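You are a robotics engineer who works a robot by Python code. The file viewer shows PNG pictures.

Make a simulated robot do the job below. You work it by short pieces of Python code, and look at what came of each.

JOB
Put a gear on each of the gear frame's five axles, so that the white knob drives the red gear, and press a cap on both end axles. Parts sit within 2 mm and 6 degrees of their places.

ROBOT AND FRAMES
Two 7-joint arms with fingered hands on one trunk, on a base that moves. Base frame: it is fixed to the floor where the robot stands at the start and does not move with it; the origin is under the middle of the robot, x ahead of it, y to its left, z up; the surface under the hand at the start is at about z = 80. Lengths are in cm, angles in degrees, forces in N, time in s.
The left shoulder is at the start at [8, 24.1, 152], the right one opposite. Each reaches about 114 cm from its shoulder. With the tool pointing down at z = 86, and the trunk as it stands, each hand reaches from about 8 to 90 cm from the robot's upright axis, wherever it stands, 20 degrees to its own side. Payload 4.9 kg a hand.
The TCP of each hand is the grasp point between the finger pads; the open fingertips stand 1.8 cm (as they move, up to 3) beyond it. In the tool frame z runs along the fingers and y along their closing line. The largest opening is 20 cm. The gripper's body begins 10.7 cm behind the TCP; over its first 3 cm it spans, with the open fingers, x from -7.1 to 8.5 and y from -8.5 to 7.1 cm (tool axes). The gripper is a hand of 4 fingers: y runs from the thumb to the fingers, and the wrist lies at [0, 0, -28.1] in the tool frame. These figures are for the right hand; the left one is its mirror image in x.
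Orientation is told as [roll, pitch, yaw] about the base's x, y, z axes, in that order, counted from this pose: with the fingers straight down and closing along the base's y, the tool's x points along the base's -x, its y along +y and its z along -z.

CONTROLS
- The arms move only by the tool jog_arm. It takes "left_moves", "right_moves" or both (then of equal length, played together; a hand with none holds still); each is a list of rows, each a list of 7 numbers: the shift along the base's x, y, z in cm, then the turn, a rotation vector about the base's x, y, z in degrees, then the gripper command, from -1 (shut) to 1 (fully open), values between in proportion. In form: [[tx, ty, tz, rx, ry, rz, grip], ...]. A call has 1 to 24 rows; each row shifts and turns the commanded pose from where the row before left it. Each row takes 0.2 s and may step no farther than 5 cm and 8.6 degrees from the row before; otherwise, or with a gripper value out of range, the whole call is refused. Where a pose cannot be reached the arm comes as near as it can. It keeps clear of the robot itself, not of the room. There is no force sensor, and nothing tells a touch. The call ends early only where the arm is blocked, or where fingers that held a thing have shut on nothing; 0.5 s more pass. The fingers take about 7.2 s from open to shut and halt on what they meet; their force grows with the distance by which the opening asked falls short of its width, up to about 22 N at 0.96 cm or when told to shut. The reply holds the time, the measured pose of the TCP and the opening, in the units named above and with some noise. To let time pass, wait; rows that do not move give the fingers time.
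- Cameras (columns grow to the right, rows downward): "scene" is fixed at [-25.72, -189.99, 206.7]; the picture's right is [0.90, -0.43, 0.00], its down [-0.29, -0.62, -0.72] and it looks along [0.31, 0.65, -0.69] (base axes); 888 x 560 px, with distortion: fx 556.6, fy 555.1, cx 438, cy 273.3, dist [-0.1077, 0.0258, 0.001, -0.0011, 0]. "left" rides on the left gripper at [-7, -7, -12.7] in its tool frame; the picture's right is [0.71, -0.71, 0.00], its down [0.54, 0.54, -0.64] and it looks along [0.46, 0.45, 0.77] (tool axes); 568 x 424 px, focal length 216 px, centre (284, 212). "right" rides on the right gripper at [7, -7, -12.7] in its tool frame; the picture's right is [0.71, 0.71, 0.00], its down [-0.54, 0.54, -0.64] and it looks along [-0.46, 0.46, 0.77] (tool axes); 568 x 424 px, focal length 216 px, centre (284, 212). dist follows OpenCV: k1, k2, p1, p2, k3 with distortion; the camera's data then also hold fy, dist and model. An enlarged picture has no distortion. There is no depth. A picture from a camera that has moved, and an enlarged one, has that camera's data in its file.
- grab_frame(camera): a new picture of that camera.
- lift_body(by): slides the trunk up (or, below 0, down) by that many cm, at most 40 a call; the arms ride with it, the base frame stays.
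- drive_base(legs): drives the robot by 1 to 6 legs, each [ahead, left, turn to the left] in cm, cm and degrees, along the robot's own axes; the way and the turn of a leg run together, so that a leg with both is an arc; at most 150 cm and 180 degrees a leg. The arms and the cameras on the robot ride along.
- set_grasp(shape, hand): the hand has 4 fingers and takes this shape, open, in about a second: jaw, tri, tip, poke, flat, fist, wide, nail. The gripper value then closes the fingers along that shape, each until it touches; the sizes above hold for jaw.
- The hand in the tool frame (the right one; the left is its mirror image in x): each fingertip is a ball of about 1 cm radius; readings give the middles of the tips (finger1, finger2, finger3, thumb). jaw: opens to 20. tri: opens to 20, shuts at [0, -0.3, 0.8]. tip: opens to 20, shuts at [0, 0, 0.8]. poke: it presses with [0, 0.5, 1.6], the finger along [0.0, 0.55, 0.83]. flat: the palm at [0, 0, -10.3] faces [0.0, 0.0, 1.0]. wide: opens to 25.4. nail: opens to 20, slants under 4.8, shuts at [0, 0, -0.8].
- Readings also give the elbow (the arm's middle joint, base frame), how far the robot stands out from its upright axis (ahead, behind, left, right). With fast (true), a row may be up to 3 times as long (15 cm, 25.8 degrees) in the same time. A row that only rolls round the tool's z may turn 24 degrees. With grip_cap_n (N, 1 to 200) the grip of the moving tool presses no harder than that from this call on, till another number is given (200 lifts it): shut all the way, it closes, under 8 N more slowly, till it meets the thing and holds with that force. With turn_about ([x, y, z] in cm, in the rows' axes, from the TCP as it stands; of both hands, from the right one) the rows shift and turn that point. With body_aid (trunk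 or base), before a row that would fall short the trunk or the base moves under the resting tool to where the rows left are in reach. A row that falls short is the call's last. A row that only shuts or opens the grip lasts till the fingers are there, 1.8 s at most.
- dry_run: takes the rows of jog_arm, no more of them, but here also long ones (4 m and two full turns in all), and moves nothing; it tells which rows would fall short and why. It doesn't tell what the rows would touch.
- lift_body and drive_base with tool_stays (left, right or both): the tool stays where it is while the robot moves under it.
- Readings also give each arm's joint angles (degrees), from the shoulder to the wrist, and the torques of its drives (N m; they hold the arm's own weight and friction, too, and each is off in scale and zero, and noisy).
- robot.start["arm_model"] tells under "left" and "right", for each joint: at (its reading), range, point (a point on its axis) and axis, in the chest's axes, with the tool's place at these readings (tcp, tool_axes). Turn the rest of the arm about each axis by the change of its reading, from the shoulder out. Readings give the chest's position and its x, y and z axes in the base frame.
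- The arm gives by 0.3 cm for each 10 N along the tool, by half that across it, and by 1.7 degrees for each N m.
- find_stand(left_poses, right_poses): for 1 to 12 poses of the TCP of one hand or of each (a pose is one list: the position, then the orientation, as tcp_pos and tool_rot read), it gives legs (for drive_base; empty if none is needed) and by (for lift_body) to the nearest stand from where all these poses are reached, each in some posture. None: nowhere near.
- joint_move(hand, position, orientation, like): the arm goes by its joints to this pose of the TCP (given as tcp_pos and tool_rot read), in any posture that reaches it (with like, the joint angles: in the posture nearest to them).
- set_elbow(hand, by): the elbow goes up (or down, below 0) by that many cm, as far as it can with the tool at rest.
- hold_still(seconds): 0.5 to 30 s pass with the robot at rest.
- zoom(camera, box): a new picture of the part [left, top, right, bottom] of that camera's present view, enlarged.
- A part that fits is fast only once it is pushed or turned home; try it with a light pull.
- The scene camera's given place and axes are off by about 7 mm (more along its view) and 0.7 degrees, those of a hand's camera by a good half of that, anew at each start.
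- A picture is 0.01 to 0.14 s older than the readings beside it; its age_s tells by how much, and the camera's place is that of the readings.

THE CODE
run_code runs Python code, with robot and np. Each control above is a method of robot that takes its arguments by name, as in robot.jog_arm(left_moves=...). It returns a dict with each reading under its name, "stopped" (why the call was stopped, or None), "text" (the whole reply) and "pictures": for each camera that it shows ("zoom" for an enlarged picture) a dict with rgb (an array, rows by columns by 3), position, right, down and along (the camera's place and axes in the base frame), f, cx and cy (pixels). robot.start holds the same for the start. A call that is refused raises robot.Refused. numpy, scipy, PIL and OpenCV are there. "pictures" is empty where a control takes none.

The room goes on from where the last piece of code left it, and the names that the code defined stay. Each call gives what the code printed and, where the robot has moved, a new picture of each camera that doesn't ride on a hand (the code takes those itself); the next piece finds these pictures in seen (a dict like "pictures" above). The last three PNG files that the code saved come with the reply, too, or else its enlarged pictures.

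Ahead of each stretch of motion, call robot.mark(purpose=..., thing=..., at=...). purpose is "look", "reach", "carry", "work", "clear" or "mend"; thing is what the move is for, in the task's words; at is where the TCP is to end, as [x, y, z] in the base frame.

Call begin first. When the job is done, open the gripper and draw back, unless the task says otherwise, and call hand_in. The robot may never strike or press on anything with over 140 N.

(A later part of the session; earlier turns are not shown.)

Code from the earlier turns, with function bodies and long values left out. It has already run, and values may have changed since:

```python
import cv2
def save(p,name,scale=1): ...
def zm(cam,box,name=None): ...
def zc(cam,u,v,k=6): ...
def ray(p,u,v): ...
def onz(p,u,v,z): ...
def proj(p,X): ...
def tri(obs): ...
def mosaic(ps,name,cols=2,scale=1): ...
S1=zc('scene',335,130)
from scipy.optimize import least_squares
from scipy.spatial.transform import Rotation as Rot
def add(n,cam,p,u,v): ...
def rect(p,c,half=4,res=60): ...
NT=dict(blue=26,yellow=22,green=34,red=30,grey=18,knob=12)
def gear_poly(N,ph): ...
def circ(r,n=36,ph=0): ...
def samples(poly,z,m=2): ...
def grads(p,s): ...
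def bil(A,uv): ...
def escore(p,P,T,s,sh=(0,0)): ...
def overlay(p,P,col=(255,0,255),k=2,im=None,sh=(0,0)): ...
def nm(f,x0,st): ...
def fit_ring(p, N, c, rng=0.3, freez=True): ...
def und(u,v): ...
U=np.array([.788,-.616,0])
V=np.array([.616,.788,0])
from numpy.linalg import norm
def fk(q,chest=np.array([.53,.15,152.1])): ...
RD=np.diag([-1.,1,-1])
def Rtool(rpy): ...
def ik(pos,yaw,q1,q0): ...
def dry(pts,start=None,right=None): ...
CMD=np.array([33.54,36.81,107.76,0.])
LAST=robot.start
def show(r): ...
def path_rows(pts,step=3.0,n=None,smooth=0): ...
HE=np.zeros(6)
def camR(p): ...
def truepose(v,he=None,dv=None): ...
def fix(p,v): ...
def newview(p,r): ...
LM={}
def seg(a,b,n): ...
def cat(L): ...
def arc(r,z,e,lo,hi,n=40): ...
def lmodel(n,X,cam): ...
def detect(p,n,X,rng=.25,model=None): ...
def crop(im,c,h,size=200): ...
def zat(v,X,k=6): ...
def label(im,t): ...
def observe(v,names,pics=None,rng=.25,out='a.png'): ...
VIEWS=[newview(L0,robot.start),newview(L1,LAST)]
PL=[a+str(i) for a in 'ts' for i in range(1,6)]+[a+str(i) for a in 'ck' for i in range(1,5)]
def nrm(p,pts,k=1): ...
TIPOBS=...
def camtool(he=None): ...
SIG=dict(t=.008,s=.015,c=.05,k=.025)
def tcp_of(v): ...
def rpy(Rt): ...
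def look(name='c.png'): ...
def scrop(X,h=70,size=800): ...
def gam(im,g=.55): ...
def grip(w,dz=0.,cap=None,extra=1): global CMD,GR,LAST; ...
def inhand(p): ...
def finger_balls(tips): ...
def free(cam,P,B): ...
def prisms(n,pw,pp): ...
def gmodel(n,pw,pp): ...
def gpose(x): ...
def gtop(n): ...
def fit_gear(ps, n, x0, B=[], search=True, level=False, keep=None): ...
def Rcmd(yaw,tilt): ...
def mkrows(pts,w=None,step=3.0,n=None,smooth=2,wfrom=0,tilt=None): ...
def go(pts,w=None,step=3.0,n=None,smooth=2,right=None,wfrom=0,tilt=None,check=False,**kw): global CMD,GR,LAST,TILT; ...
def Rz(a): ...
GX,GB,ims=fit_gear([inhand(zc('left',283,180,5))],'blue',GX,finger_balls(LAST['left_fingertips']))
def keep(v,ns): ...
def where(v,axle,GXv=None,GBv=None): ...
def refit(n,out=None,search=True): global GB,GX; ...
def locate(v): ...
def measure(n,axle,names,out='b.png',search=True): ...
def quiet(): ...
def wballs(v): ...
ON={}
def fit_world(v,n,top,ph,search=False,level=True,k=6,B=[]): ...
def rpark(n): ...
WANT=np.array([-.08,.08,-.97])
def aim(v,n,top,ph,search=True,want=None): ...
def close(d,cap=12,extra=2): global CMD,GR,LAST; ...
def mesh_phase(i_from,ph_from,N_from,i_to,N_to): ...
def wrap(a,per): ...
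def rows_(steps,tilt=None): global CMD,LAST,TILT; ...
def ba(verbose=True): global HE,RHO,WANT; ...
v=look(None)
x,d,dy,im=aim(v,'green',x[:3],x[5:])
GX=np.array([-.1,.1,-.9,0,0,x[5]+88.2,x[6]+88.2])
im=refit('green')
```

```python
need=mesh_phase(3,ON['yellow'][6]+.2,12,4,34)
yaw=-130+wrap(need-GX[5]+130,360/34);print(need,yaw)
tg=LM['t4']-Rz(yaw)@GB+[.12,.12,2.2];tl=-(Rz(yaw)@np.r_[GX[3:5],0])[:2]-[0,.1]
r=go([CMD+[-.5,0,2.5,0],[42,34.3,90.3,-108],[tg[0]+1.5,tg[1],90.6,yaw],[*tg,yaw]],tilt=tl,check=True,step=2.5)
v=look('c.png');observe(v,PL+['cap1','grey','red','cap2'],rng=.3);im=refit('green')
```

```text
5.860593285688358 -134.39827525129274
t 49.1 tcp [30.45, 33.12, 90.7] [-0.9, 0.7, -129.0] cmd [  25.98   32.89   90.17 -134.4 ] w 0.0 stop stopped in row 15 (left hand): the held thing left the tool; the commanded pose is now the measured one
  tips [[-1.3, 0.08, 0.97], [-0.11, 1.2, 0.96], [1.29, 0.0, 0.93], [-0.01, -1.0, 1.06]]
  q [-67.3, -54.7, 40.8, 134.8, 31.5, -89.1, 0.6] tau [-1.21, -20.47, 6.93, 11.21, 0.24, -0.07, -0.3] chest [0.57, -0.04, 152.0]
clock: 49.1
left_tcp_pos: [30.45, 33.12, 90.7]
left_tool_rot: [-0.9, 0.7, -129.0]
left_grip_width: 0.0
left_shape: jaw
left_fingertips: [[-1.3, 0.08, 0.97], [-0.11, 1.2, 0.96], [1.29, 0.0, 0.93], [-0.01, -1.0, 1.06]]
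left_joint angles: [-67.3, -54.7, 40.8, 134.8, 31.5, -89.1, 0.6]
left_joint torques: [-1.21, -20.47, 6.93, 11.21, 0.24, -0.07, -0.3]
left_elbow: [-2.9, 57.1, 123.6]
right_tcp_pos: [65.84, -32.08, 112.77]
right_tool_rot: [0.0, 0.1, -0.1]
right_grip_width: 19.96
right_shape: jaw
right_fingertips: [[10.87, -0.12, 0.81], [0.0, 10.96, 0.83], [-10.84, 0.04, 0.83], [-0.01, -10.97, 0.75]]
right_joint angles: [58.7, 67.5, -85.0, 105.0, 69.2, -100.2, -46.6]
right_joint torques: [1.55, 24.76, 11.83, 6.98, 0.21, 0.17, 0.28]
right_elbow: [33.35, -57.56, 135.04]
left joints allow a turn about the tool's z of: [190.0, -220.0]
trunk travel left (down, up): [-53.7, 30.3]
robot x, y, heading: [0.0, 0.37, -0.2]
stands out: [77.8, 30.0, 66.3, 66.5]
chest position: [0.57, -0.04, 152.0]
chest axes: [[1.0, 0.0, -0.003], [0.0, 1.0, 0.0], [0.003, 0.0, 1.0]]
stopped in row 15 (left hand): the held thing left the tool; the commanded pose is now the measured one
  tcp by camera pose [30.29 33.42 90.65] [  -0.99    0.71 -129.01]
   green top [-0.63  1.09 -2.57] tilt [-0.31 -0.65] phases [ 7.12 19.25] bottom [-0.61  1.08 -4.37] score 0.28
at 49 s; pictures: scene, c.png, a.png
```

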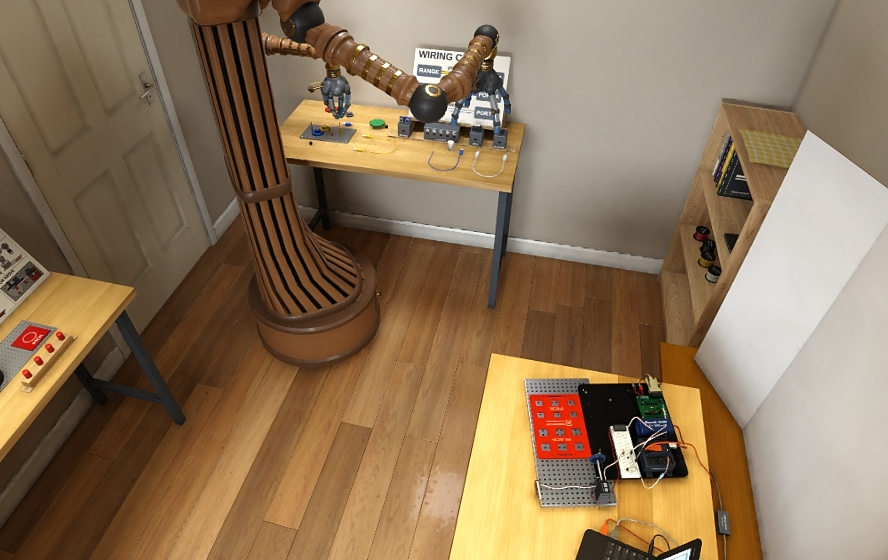

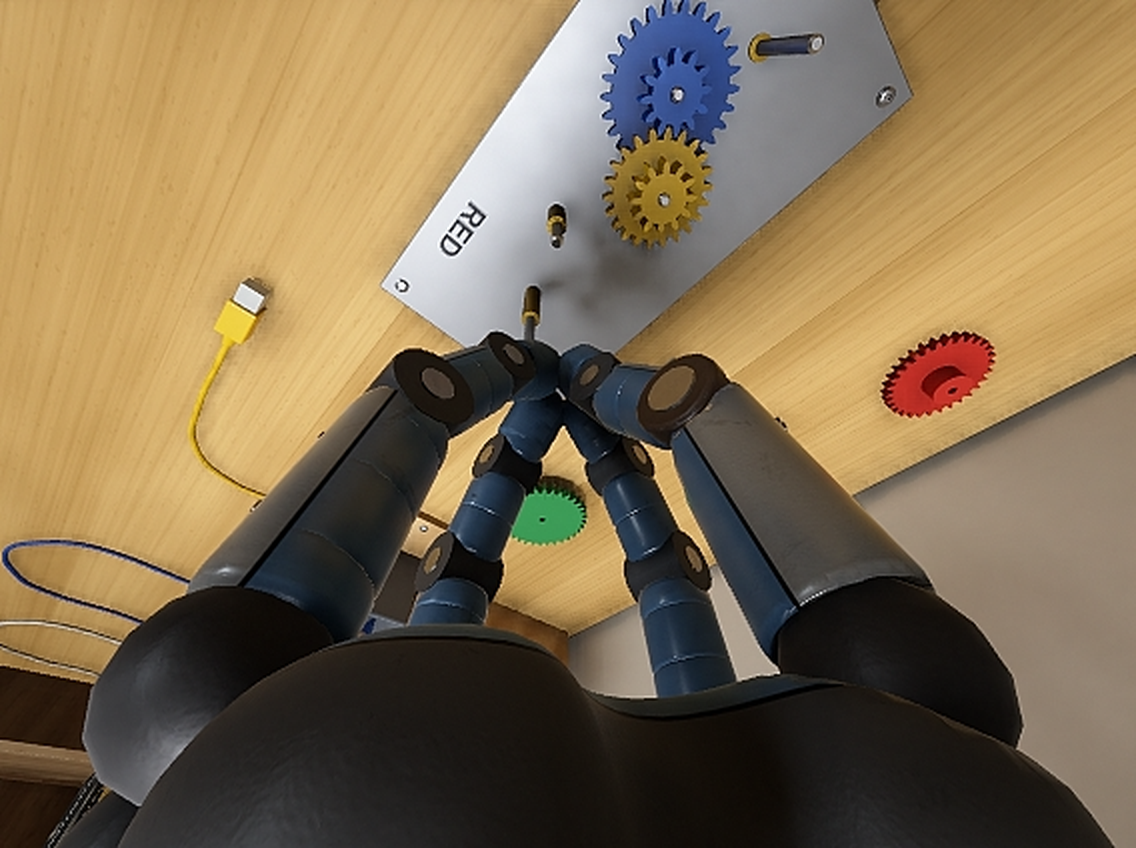

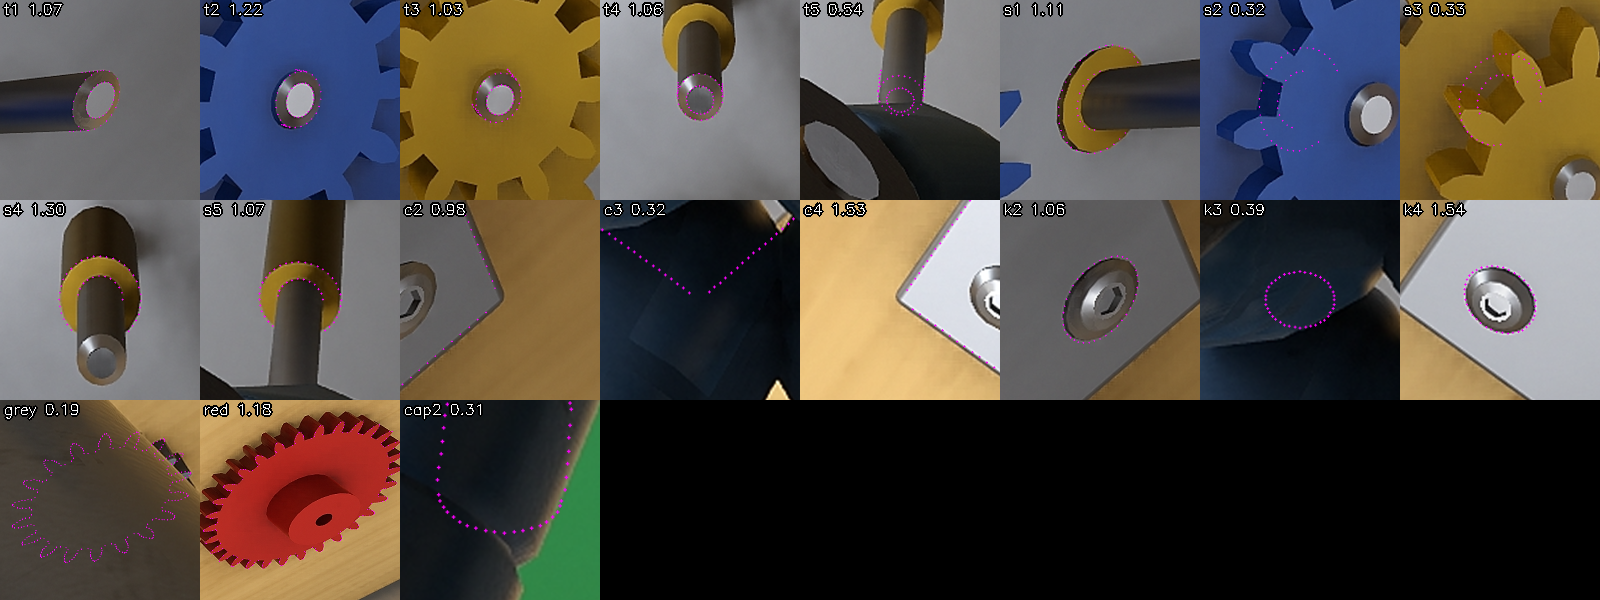

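```python
CMD=np.array([30.45,33.25,90.68,-129.0]);TILT=(Rz(-129)@[-.95,.7,0])[:2]
keep(v,'t1 t2 t3 t4 s1 s4 s5 c2 c4 k2 k4 red');VIEWS.append(v);ba()
x,b,ims=fit_world(v,'yellow',LM['s3']+[0,0,1.8],ON['yellow'][5:]);ON['yellow']=x;print(b-LM['s3'])
x,b,ims2=fit_world(v,'blue',LM['s2']+[0,0,1.8],ON['blue'][5:],B=[(LM['s3'],2.4)],k=5);ON['blue']=x;print(b-LM['s2'])
ZG=fix(zc('left',272,255),v)
mosaic([cv2.resize(gam(ZG['rgb'],.7),None,fx=1.8,fy=1.8),gam(scrop([49,33,81],90),.7)],'a.png',2)
save(zc('scene',365,130),'b.png',1.6)
```

```text
7 [-0.06 -0.17  0.01 -0.02  0.03  0.  ] {'t1': 0.004, 't2': 0.003, 't3': 0.002, 't4': 0.002, 's1': 0.004, 's4': 0.01, 's5': 0.007, 'c2': 0.027, 'c4': 0.036, 'k2': 0.006, 'k4': 0.008, 'red': 0.006} [0.4]
HE [ 0.21  0.06 -0.12  0.02  0.28  0.25] cost 36.8 WANT [-0.08  0.15 -1.01]
{'cap1': [15.65, 30.22, 81.15], 'cap2': [49.69, 30.74, 81.15], 'green': [56.88, 35.77, 80.57], 'grey': [39.88, 48.71, 80.57], 'red': [33.7, 58.38, 80.57], 't1': [19.22, 40.22, 85.63], 't2': [20.97, 36.84, 83.09], 't3': [24.38, 36.97, 84.09], 't4': [26.13, 32.69, 85.09], 't5': [30.25, 31.76, 86.69]}
   yellow top [24.42 37.01 83.65] tilt [0. 0.] phases [-29.61 -21.4 ] bottom [24.42 37.01 81.85] score 0.92
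[ 0.04  0.04 -0.01]
   blue top [20.98 36.86 82.72] tilt [0. 0.] phases [-25.57 -16.44] bottom [20.98 36.86 80.92] score 0.92
[0.01 0.02 0.08]
at 49 s; pictures: b.png
```

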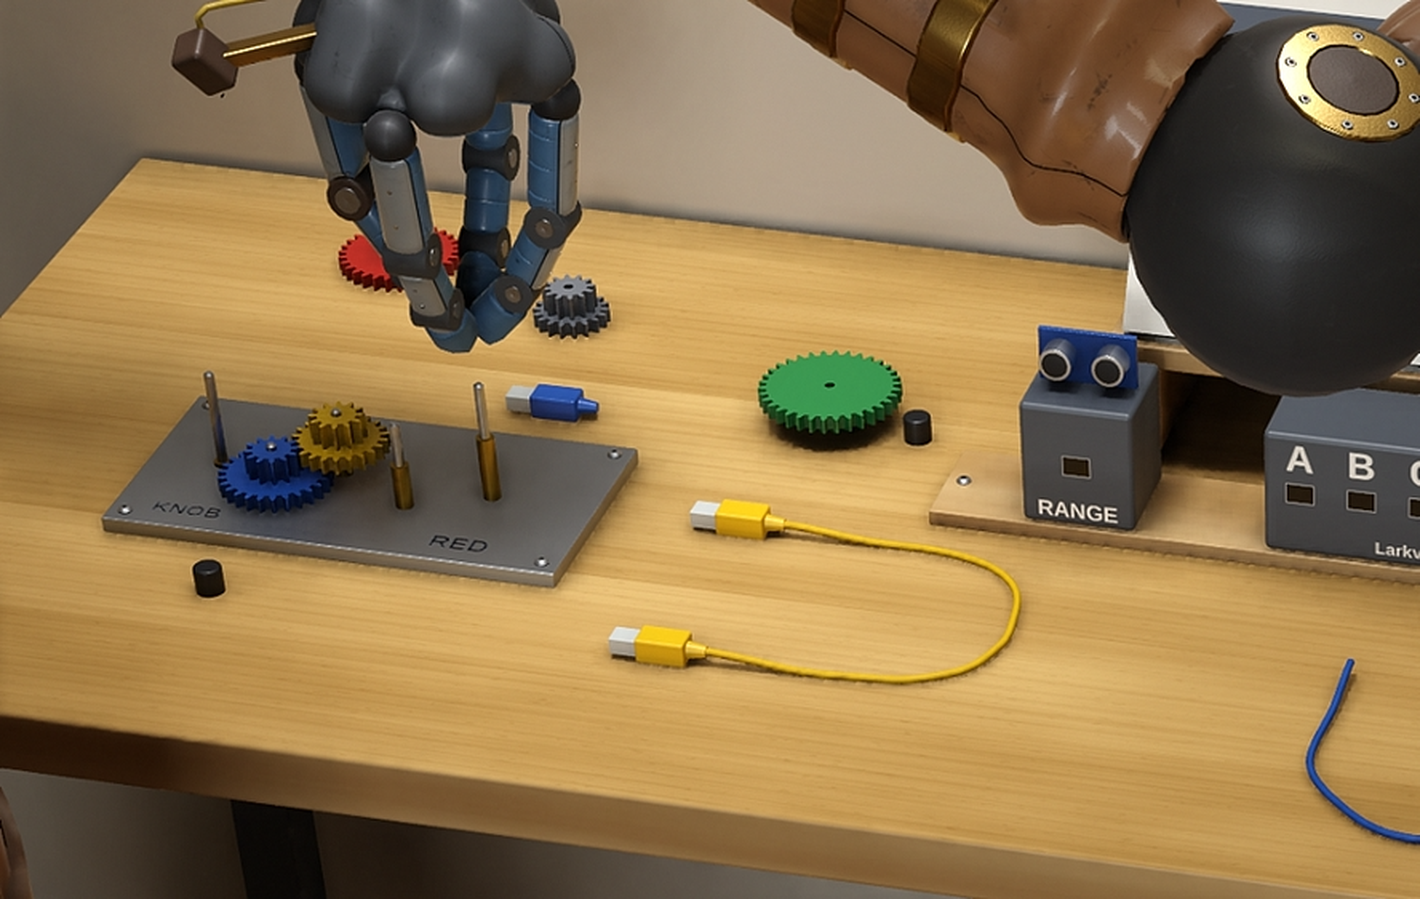

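```python
c0=onz(fix(v['full'],v),271,260,81.77);print(c0)
GC,gph,s,P=fit_ring(ZG,34,c0,.3,freez=False);print(GC,gph,s,'cap dir',np.degrees(np.arctan2(*(LM['cap2']-GC)[1::-1])),norm((LM['cap2']-GC)[:2]))
print(fit_ring(ZG,34,GC,.08)[:3])
mosaic([overlay(ZG,P)],'a.png',1,.7)
from scipy.spatial.transform import Slerp
HP=dict(left=CMD[:3].copy(),right=np.array([65.8,-32.07,112.76]));HR=dict(left=Rcmd(CMD[3],TILT),right=Rot.identity());HG=dict(left=-1.,right=1.)
def RZ(a): return Rot.from_euler('z',a,degrees=True)
def plan(h,wps,w,n,step=3.,start=None):
    p0,r0=start or (HP[h],HR[h])
    P=np.vstack([p0]+[np.array(a,float) for a,b in wps]);R=Rot.concatenate([r0]+[b for a,b in wps])
    L=np.maximum(norm(np.diff(P,axis=0),axis=1)/step,np.degrees((R[1:]*R[:-1].inv()).magnitude())/6)+1e-6;S=np.r_[0,np.cumsum(L)]
    if n is None: return int(min(24,np.ceil(S[-1]*1.25)))
    t=np.linspace(0,1,n+1);t=np.clip((t-.25*np.sin(2*np.pi*t)/(2*np.pi))*S[-1],0,S[-1])
    W=np.stack([np.interp(t,S,P[:,k]) for k in range(3)],1)
    if n>8: W[1:-1]=(W[:-2]+2*W[1:-1]+W[2:])/4
    Q=Slerp(S,R)(t);g=HG[h] if w is None else max(-1,w/10-1)
    return [[*map(float,W[i+1]-W[i]),*map(float,np.degrees((Q[i+1]*Q[i].inv()).as_rotvec())),float(g)] for i in range(n)]
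def show2(r):
    print('t',r['clock'],'stop',r['stopped'])
    for h in ('left','right'): print(' ',h,r[h+'_tcp_pos'],r[h+'_tool_rot'],'cmd',HP[h],'w',r[h+'_grip_width'],r[h+'_fingertips'],'\n     q',r[h+'_joint angles'],r[h+'_joint torques'])
def go2(left=None,right=None,wl=None,wr=None,n=None,step=3.,check=True,**kw):
    global LAST
    J={h:(a,w) for h,a,w in (('left',left,wl),('right',right,wr)) if a is not None}
    n=n or max(plan(h,a,w,None,step) for h,(a,w) in J.items())
    M={h+'_moves':plan(h,a,w,n,step) for h,(a,w) in J.items()}
    if check:
        t=robot.dry_run(**M)['text']
        if not t.startswith('every row'): raise RuntimeError(t)
    LAST=robot.jog_arm(**M,**kw)
    for h,(a,w) in J.items(): HP[h]=np.array(a[-1][0],float);HR[h]=a[-1][1];HG[h]=M[h+'_moves'][-1][6]
    show2(LAST);return LAST
U=U/norm(U);V=V/norm(V);ZZ=np.array([0,0,1.])
HO=22*U+38*V+100*ZZ
RLh=Rot.from_rotvec(-V*np.pi/2)*RZ(-38);RRh=Rot.from_rotvec(V*np.pi/2)*RZ(-38)
def longrows(h,wps):
    p,r=HP[h],HR[h];rows=[]
    for a,b in wps: rows.append([*map(float,a-p),*map(float,np.degrees((b*r.inv()).as_rotvec())),-.3]);p,r=a,b
    return rows
for pr,ph_ in ((-28,-38),(62,52)):
    RRh=Rot.from_rotvec(V*np.pi/2)*RZ(ph_)
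    Lw=[(HO-11*U,RLh)]*5+[(HO-7*U,RLh),(HO-7*U,RLh),(np.array([26.1,32.7,90.3]),RZ(-38))]
    Rw=[(np.array([52,10,104.]),RZ(pr*.6)),(GC+5*ZZ,RZ(pr)),(GC+.5*ZZ,RZ(pr)),(GC+10*ZZ,RZ(pr)),(HO+U,RRh),(HO+U,RRh),(HO+10*U,RRh),(HO+10*U,RRh)]
    print(robot.dry_run(left_moves=longrows('left',Lw),right_moves=longrows('right',Rw))['text'].split('\n')[0])
```

```text
[48.48 33.48 81.77]
[48.45 33.5  81.77] 0.7982536333715204 0.8737477082985126 cap dir -65.85743419830663 3.0238761936254597
(array([48.48, 33.5 , 81.75]), np.float64(0.8019142883102437), np.float64(0.8747709260473132))
every row is in reach
every row is in reach
at 49 s; pictures: scene, a.png
```

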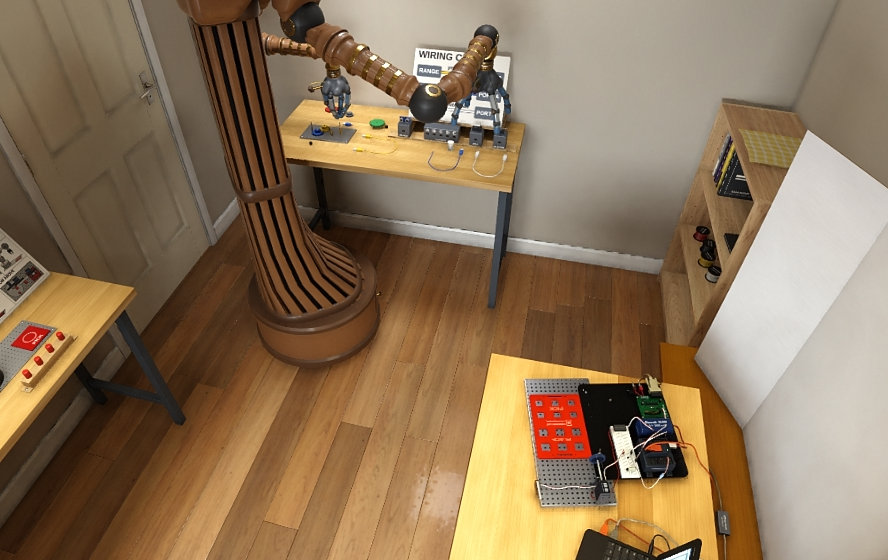

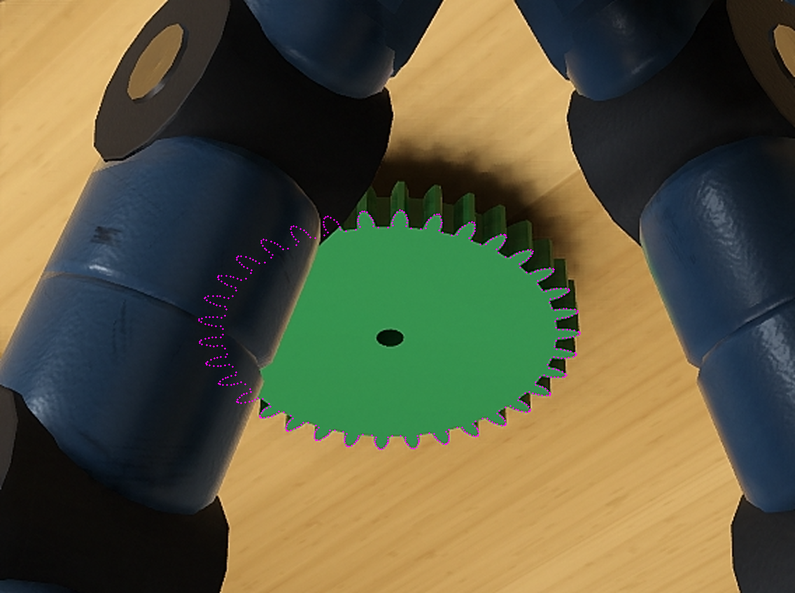

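```python
S2=zc('scene',365,130)
dcap=onz(S2,917/1.6,417/1.6,80.2)-onz(S1,722,262.5,80.2);CAP2=LM['cap2']+dcap;print(dcap,CAP2)
RRh=Rot.from_rotvec(V*np.pi/2)*RZ(-38)
robot.mark(purpose='mend',thing='green gear',at=[48.5,33.5,82.4])
Lmid=Slerp([0,1],Rot.concatenate([HR['left'],RLh]))([.35])[0]
r=go2(left=[(np.array([28.5,30.5,96.5]),Lmid),(HO-13*U,RLh)],wl=3.3,right=[(np.array([53,8,104.]),RZ(-5)),(GC+[.6,-4,11],RZ(-8)),(GC+[0,0,4.5],RZ(-8))],wr=8.8,n=24)
R1=robot.grab_frame(camera='right')['pictures']['right'];save(R1,'a.png',2)
save(zc('scene',365,100,3),'b.png')
```

```text
[ 1.9  -0.91  0.  ] [51.59 29.83 81.15]
t 55.1 stop None
  left [30.33, 24.09, 99.96] [-46.9, -89.9, 9.1] cmd [ 30.49  24.4  100.  ] w 3.28 [[-2.6, 0.0, 0.84], [-0.04, 2.64, 0.82], [2.56, -0.06, 0.83], [0.02, -2.65, 0.79]] 
     q [2.0, -50.4, 22.9, 112.8, 120.8, -65.4, -26.6] [-1.03, -17.98, 4.19, 12.45, 2.04, -1.17, -0.22]
  right [48.34, 33.61, 86.31] [0.2, 0.1, -8.0] cmd [48.45 33.5  86.27] w 8.67 [[5.24, 0.05, 0.76], [0.05, 5.26, 0.82], [-5.36, -0.01, 0.74], [0.01, -5.41, 0.77]] 
     q [-24.0, 53.1, -80.4, 57.3, 53.8, -77.6, 0.2] [0.47, 28.67, 8.36, 10.05, 0.3, 0.24, 0.25]
at 55 s; pictures: scene, a.png, b.png
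```

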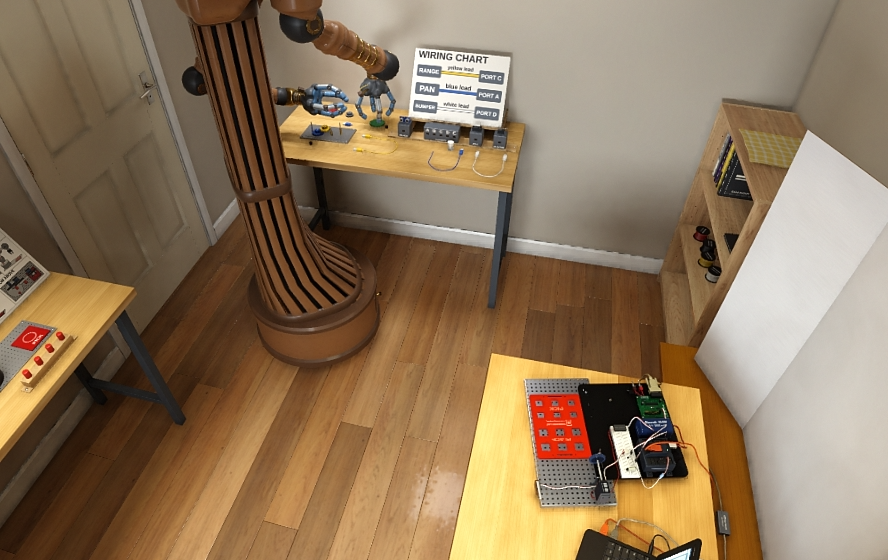

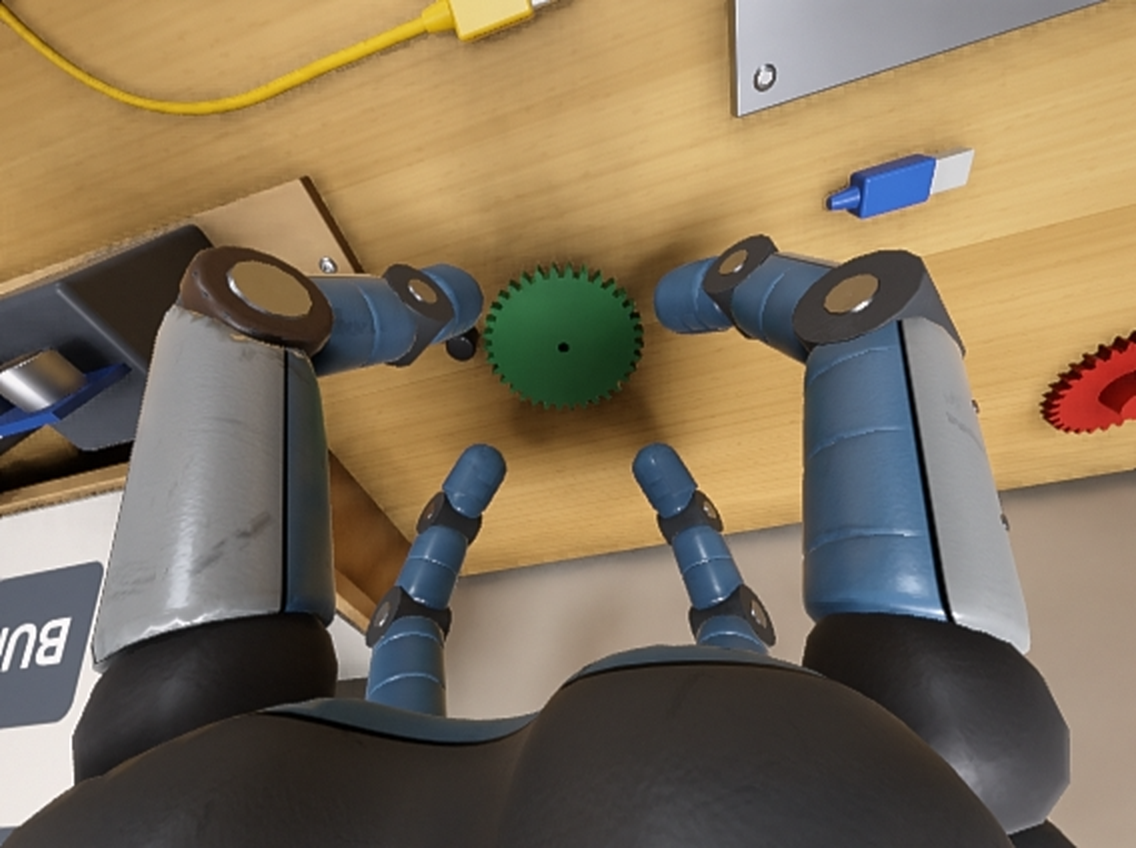

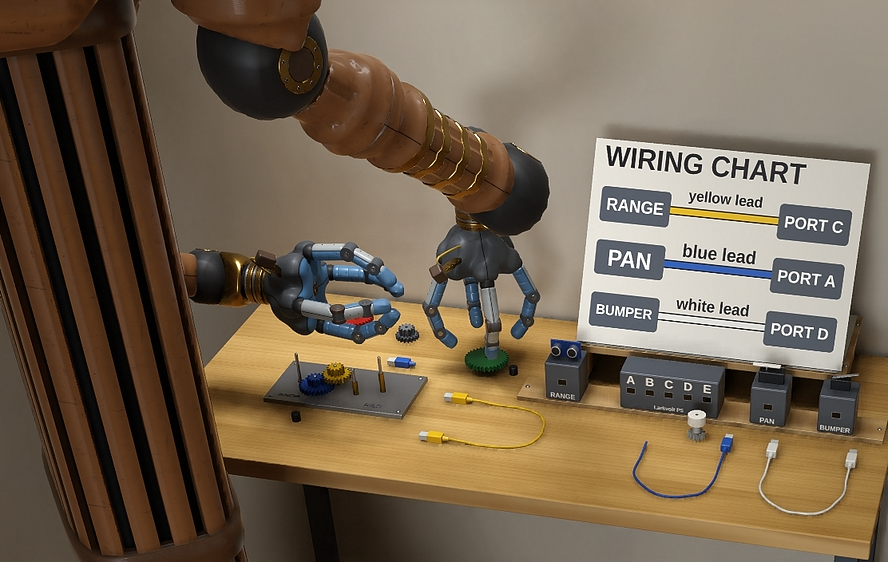

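```python
p=zc('right',282,170,5);print(fit_ring(p,34,onz(R1,281.5,173.5,81.9),.15)[:3])
r=go2(right=[(np.array([48.52,33.42,82.32]),RZ(-8))],step=1.)
p=zc('right',283,195,3.2);o=onz(p,*proj(p,GC),81.9);print(fit_ring(p,34,o,.45)[:3])
mosaic([cv2.resize(gam(p['rgb'],.7),None,fx=1.8,fy=1.8),gam(scrop(GC,100),.7)],'a.png',2,.8)
```

```text
(array([48.37, 33.26, 82.1 ]), np.float64(0.9482267813740977), np.float64(0.7817851279442029))
t 57.0 stop None
  left [30.33, 24.11, 99.95] [-47.4, -89.9, 9.4] cmd [ 30.49  24.4  100.  ] w 3.28 [[-2.6, 0.0, 0.84], [-0.04, 2.64, 0.82], [2.56, -0.06, 0.83], [0.02, -2.65, 0.79]] 
     q [2.0, -50.4, 22.9, 112.8, 120.8, -65.4, -26.5] [-1.07, -17.18, 4.29, 12.33, 2.05, -1.14, -0.24]
  right [48.45, 33.4, 82.2] [0.2, 0.1, -8.0] cmd [48.52 33.42 82.32] w 8.67 [[5.24, 0.05, 0.76], [0.05, 5.26, 0.82], [-5.36, -0.01, 0.74], [0.01, -5.41, 0.77]] 
     q [-27.0, 51.4, -79.4, 50.4, 53.4, -73.1, -2.7] [0.65, 28.79, 7.7, 8.94, 0.2, 0.21, 0.33]
(array([48.33, 33.32, 82.1 ]), np.float64(0.9339455653275419), np.float64(0.7875185722506395))
at 57 s; pictures: scene, a.png
```

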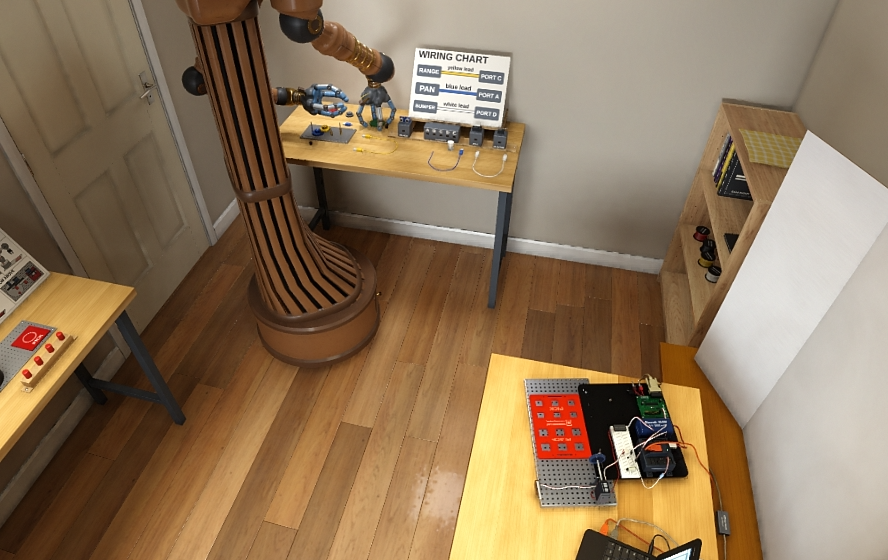

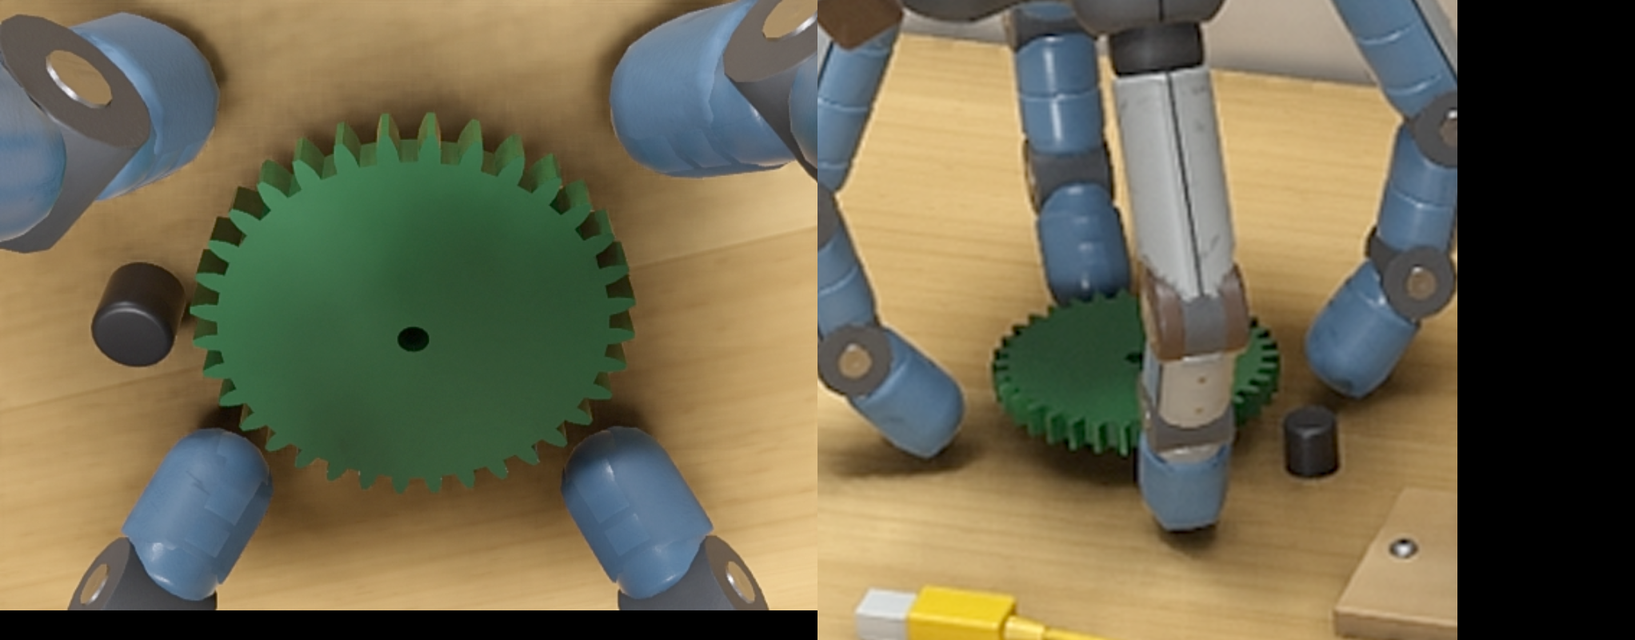

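```python
def grip2(h,w,cap=None,n=2):
    global LAST
    HG[h]=float(max(-1,w/10-1));kw={} if cap is None else dict(grip_cap_n=cap)
    LAST=robot.jog_arm(**{h+'_moves':[[0]*6+[HG[h]]]*n},**kw);show2(LAST)
grip2('right',0,10)
p1=zc('right',283,195,3.2)
assert 6.4<LAST['right_grip_width']<7.5
r=go2(right=[(HP['right']+[0,0,1.5],RZ(-8))],n=3)
p=zc('right',283,195,3.2)
mosaic([gam(p1['rgb'],.7),gam(p['rgb'],.7),gam(scrop(GC+[0,0,1.5],100,424),.7)],'a.png',3)
```

```text
t 58.9 stop None
  left [30.33, 24.11, 99.95] [-47.1, -89.9, 9.2] cmd [ 30.49  24.4  100.  ] w 3.28 [[-2.6, 0.0, 0.84], [-0.04, 2.64, 0.82], [2.56, -0.06, 0.83], [0.02, -2.65, 0.79]] 
     q [2.0, -50.4, 22.9, 112.8, 120.8, -65.4, -26.5] [-1.03, -17.62, 4.14, 12.33, 2.1, -1.14, -0.23]
  right [48.37, 33.36, 82.19] [0.1, 0.1, -8.0] cmd [48.52 33.42 82.32] w 6.77 [[4.32, -0.05, 0.73], [-0.01, 4.31, 0.78], [-4.26, 0.03, 0.76], [-0.05, -4.2, 0.79]] 
     q [-26.8, 51.4, -79.5, 50.6, 53.3, -73.2, -2.6] [0.91, 29.0, 7.43, 9.19, 0.06, 0.23, 0.32]
t 59.9 stop None
  left [30.34, 24.1, 99.95] [-48.1, -89.9, 10.3] cmd [ 30.49  24.4  100.  ] w 3.28 [[-2.6, 0.0, 0.84], [-0.04, 2.64, 0.82], [2.56, -0.06, 0.83], [0.02, -2.65, 0.79]] 
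     q [2.0, -50.3, 22.9, 112.7, 120.8, -65.4, -26.6] [-1.08, -18.35, 4.14, 12.68, 1.96, -1.05, -0.2]
  right [48.51, 33.38, 83.82] [0.2, 0.0, -8.0] cmd [48.52 33.42 83.82] w 6.77 [[4.32, -0.05, 0.73], [-0.01, 4.31, 0.78], [-4.26, 0.03, 0.76], [-0.05, -4.2, 0.79]] 
     q [-25.4, 52.5, -80.9, 53.4, 54.2, -74.5, -1.1] [0.29, 29.87, 7.66, 9.04, 0.27, 0.27, 0.32]
at 60 s; pictures: scene, a.png
```

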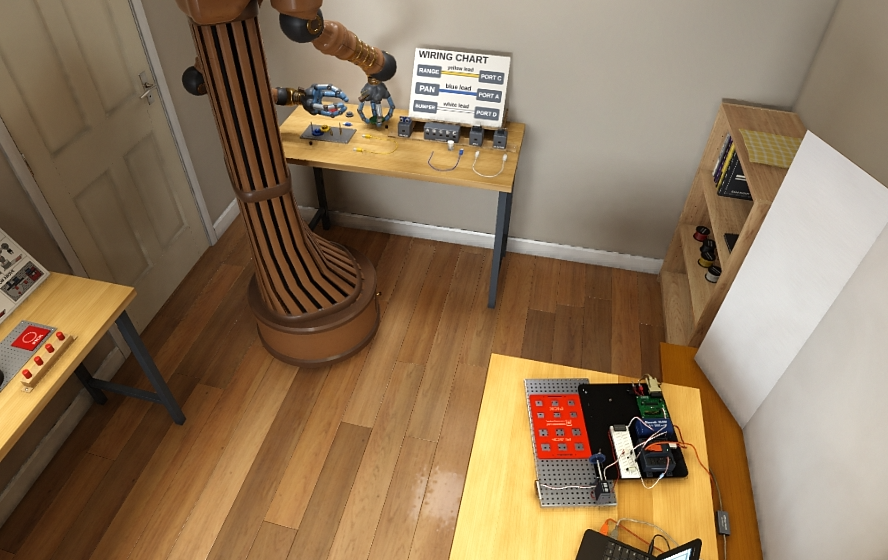

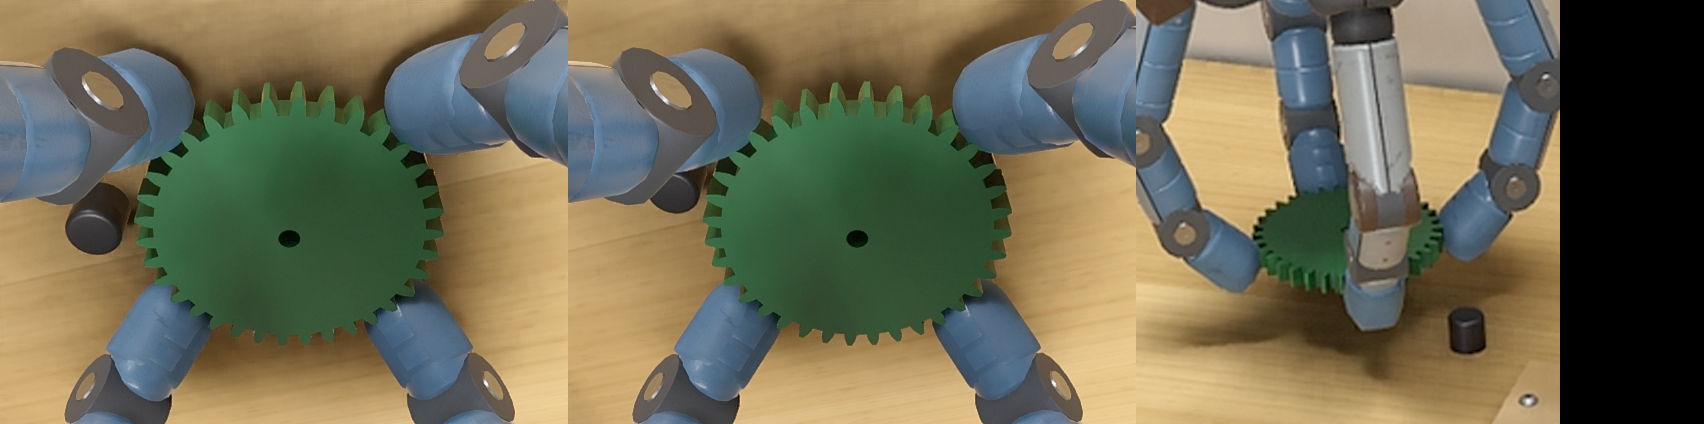

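```python
robot.mark(purpose='mend',thing='green gear',at=[float(a) for a in HO+2.25*U])
Rm=Slerp([0,1],Rot.concatenate([RZ(-8),RRh]))([.12,.45])
r=go2(right=[(18*U+55*V+91*ZZ,RZ(-8)),(21*U+48*V+96*ZZ,Rm[0]),(24*U+42*V+99*ZZ,Rm[1]),(HO+2.25*U,RRh)],n=24)
r=go2(left=[(HO-4.2*U+[.1,.25,0],RLh)],step=2)
ZH=inhand(zc('left',283,170,4.4))
GX,GB,ims=fit_gear([ZH],'green',[0,0,-4.2,0,0,0,0],finger_balls(LAST['left_fingertips']))
mosaic(ims,'a.png',1)
save(zc('scene',365,100,3),'b.png')
```

```text
t 65.1 stop None
  left [30.33, 24.09, 99.96] [-40.5, -89.8, 2.7] cmd [ 30.49  24.4  100.  ] w 3.28 [[-2.6, 0.0, 0.84], [-0.04, 2.64, 0.82], [2.56, -0.06, 0.83], [0.02, -2.65, 0.79]] 
     q [1.9, -50.3, 23.0, 112.6, 120.9, -65.5, -26.6] [-1.11, -16.93, 4.2, 12.11, 2.03, -1.09, -0.24]
  right [42.31, 14.96, 100.04] [-51.4, 89.8, -89.4] cmd [ 42.51  15.   100.  ] w 6.77 [[4.32, -0.05, 0.73], [0.05, 4.41, 0.77], [-4.26, 0.03, 0.76], [-0.05, -4.2, 0.79]] 
     q [9.8, 29.9, -58.4, 56.9, 112.2, -103.8, -15.3] [0.04, 20.41, 5.08, 13.63, 2.1, -0.34, 0.36]
t 66.7 stop None
  left [37.38, 19.04, 100.08] [-52.0, -89.9, 14.2] cmd [ 37.53  19.23 100.  ] w 3.28 [[-2.6, 0.0, 0.84], [-0.04, 2.64, 0.82], [2.56, -0.06, 0.83], [0.02, -2.65, 0.79]] 
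     q [1.0, -45.1, 16.1, 114.4, 115.2, -56.5, -23.2] [-1.16, -13.91, 3.11, 13.78, 1.83, -0.85, -0.21]
  right [42.39, 15.0, 100.09] [-16.7, 89.9, -54.7] cmd [ 42.51  15.   100.  ] w 6.77 [[4.32, -0.05, 0.73], [0.05, 4.41, 0.77], [-4.26, 0.03, 0.76], [-0.05, -4.2, 0.79]] 
     q [10.4, 30.3, -59.9, 57.1, 113.1, -103.3, -15.3] [0.81, 19.83, 4.71, 13.12, 2.19, -0.27, 0.39]
   green top [-0.09  0.03 -4.59] tilt [-0.33 -0.22] phases [0.61 6.11] bottom [-0.08  0.02 -6.39] score 0.86
at 67 s; pictures: scene, a.png, b.png
```

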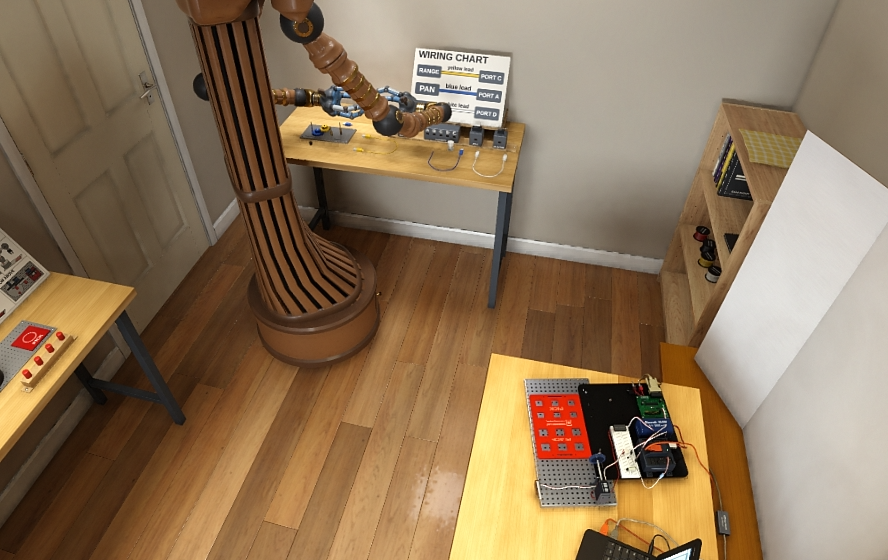

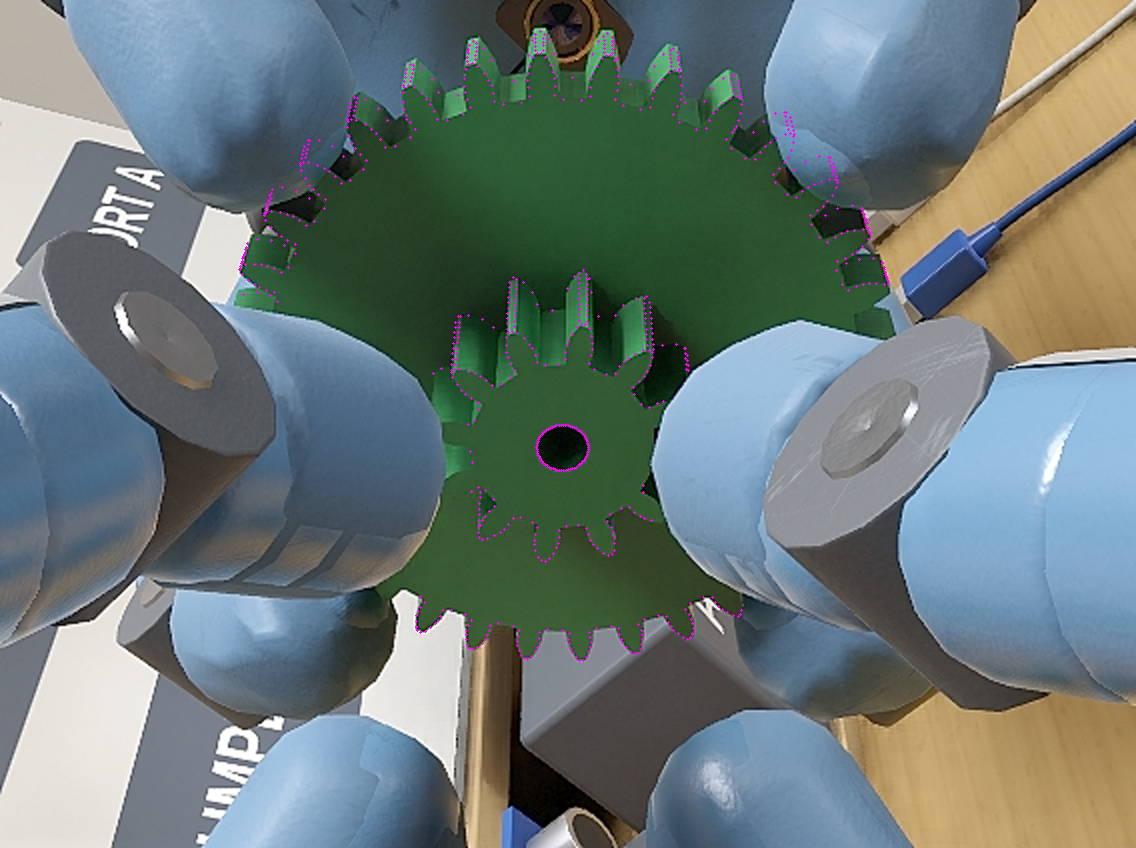

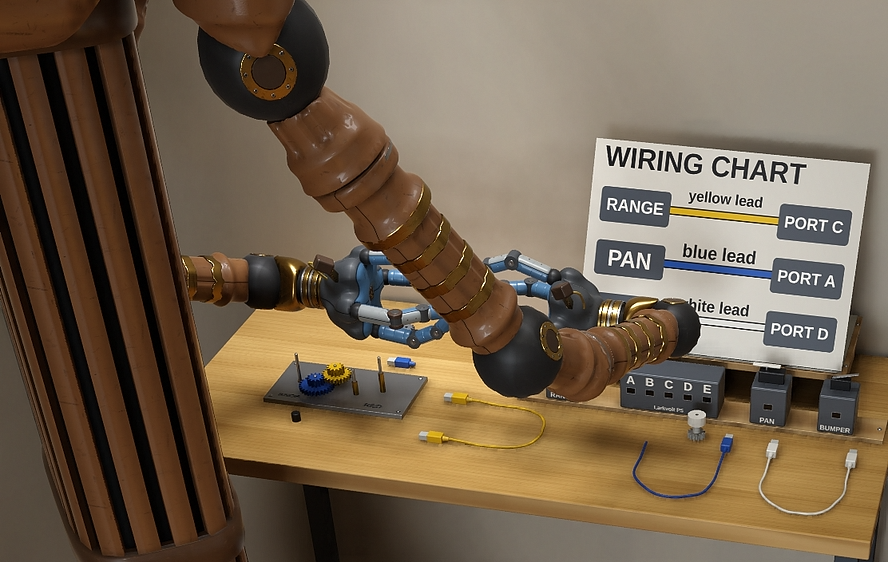

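```python
W2=np.array([-.08,.15,-.95])
Rn=HR['left']*RZ(GX[6]-15)
tgt=HP['left']+HR['left'].apply(GX[:3])-Rn.apply(W2)
r=go2(left=[(tgt-1.8*U,Rn),(tgt,Rn)],step=1.)
GX=np.r_[W2,0,0,GX[5]+8.9,15];im=refit('green',out='a.png')
save(zc('right',283,195,3.2),'b.png')
```

```text
t 68.1 stop None
  left [40.21, 16.65, 99.94] [89.8, -81.1, -127.6] cmd [40.32 16.88 99.97] w 3.32 [[-2.63, -0.05, 0.76], [-0.04, 2.64, 0.82], [2.56, -0.06, 0.83], [0.02, -2.65, 0.79]] 
     q [2.5, -42.3, 12.3, 114.2, 111.6, -54.1, -30.4] [-1.38, -10.63, 2.29, 13.96, 1.85, -0.74, -0.2]
  right [42.43, 14.95, 100.1] [-13.4, 89.8, -51.4] cmd [ 42.51  15.   100.  ] w 6.78 [[4.32, -0.05, 0.73], [0.05, 4.41, 0.77], [-4.26, 0.03, 0.76], [-0.05, -4.2, 0.79]] 
     q [10.5, 30.4, -59.9, 57.1, 113.1, -103.3, -15.4] [-0.75, 20.48, 4.11, 12.98, 2.06, -0.56, 0.29]
   green top [ 0.07  0.3  -0.95] tilt [-0.39  0.06] phases [ 9.6  14.96] bottom [ 0.06  0.28 -2.75] score 0.90
at 68 s; pictures: scene, a.png, b.png
```

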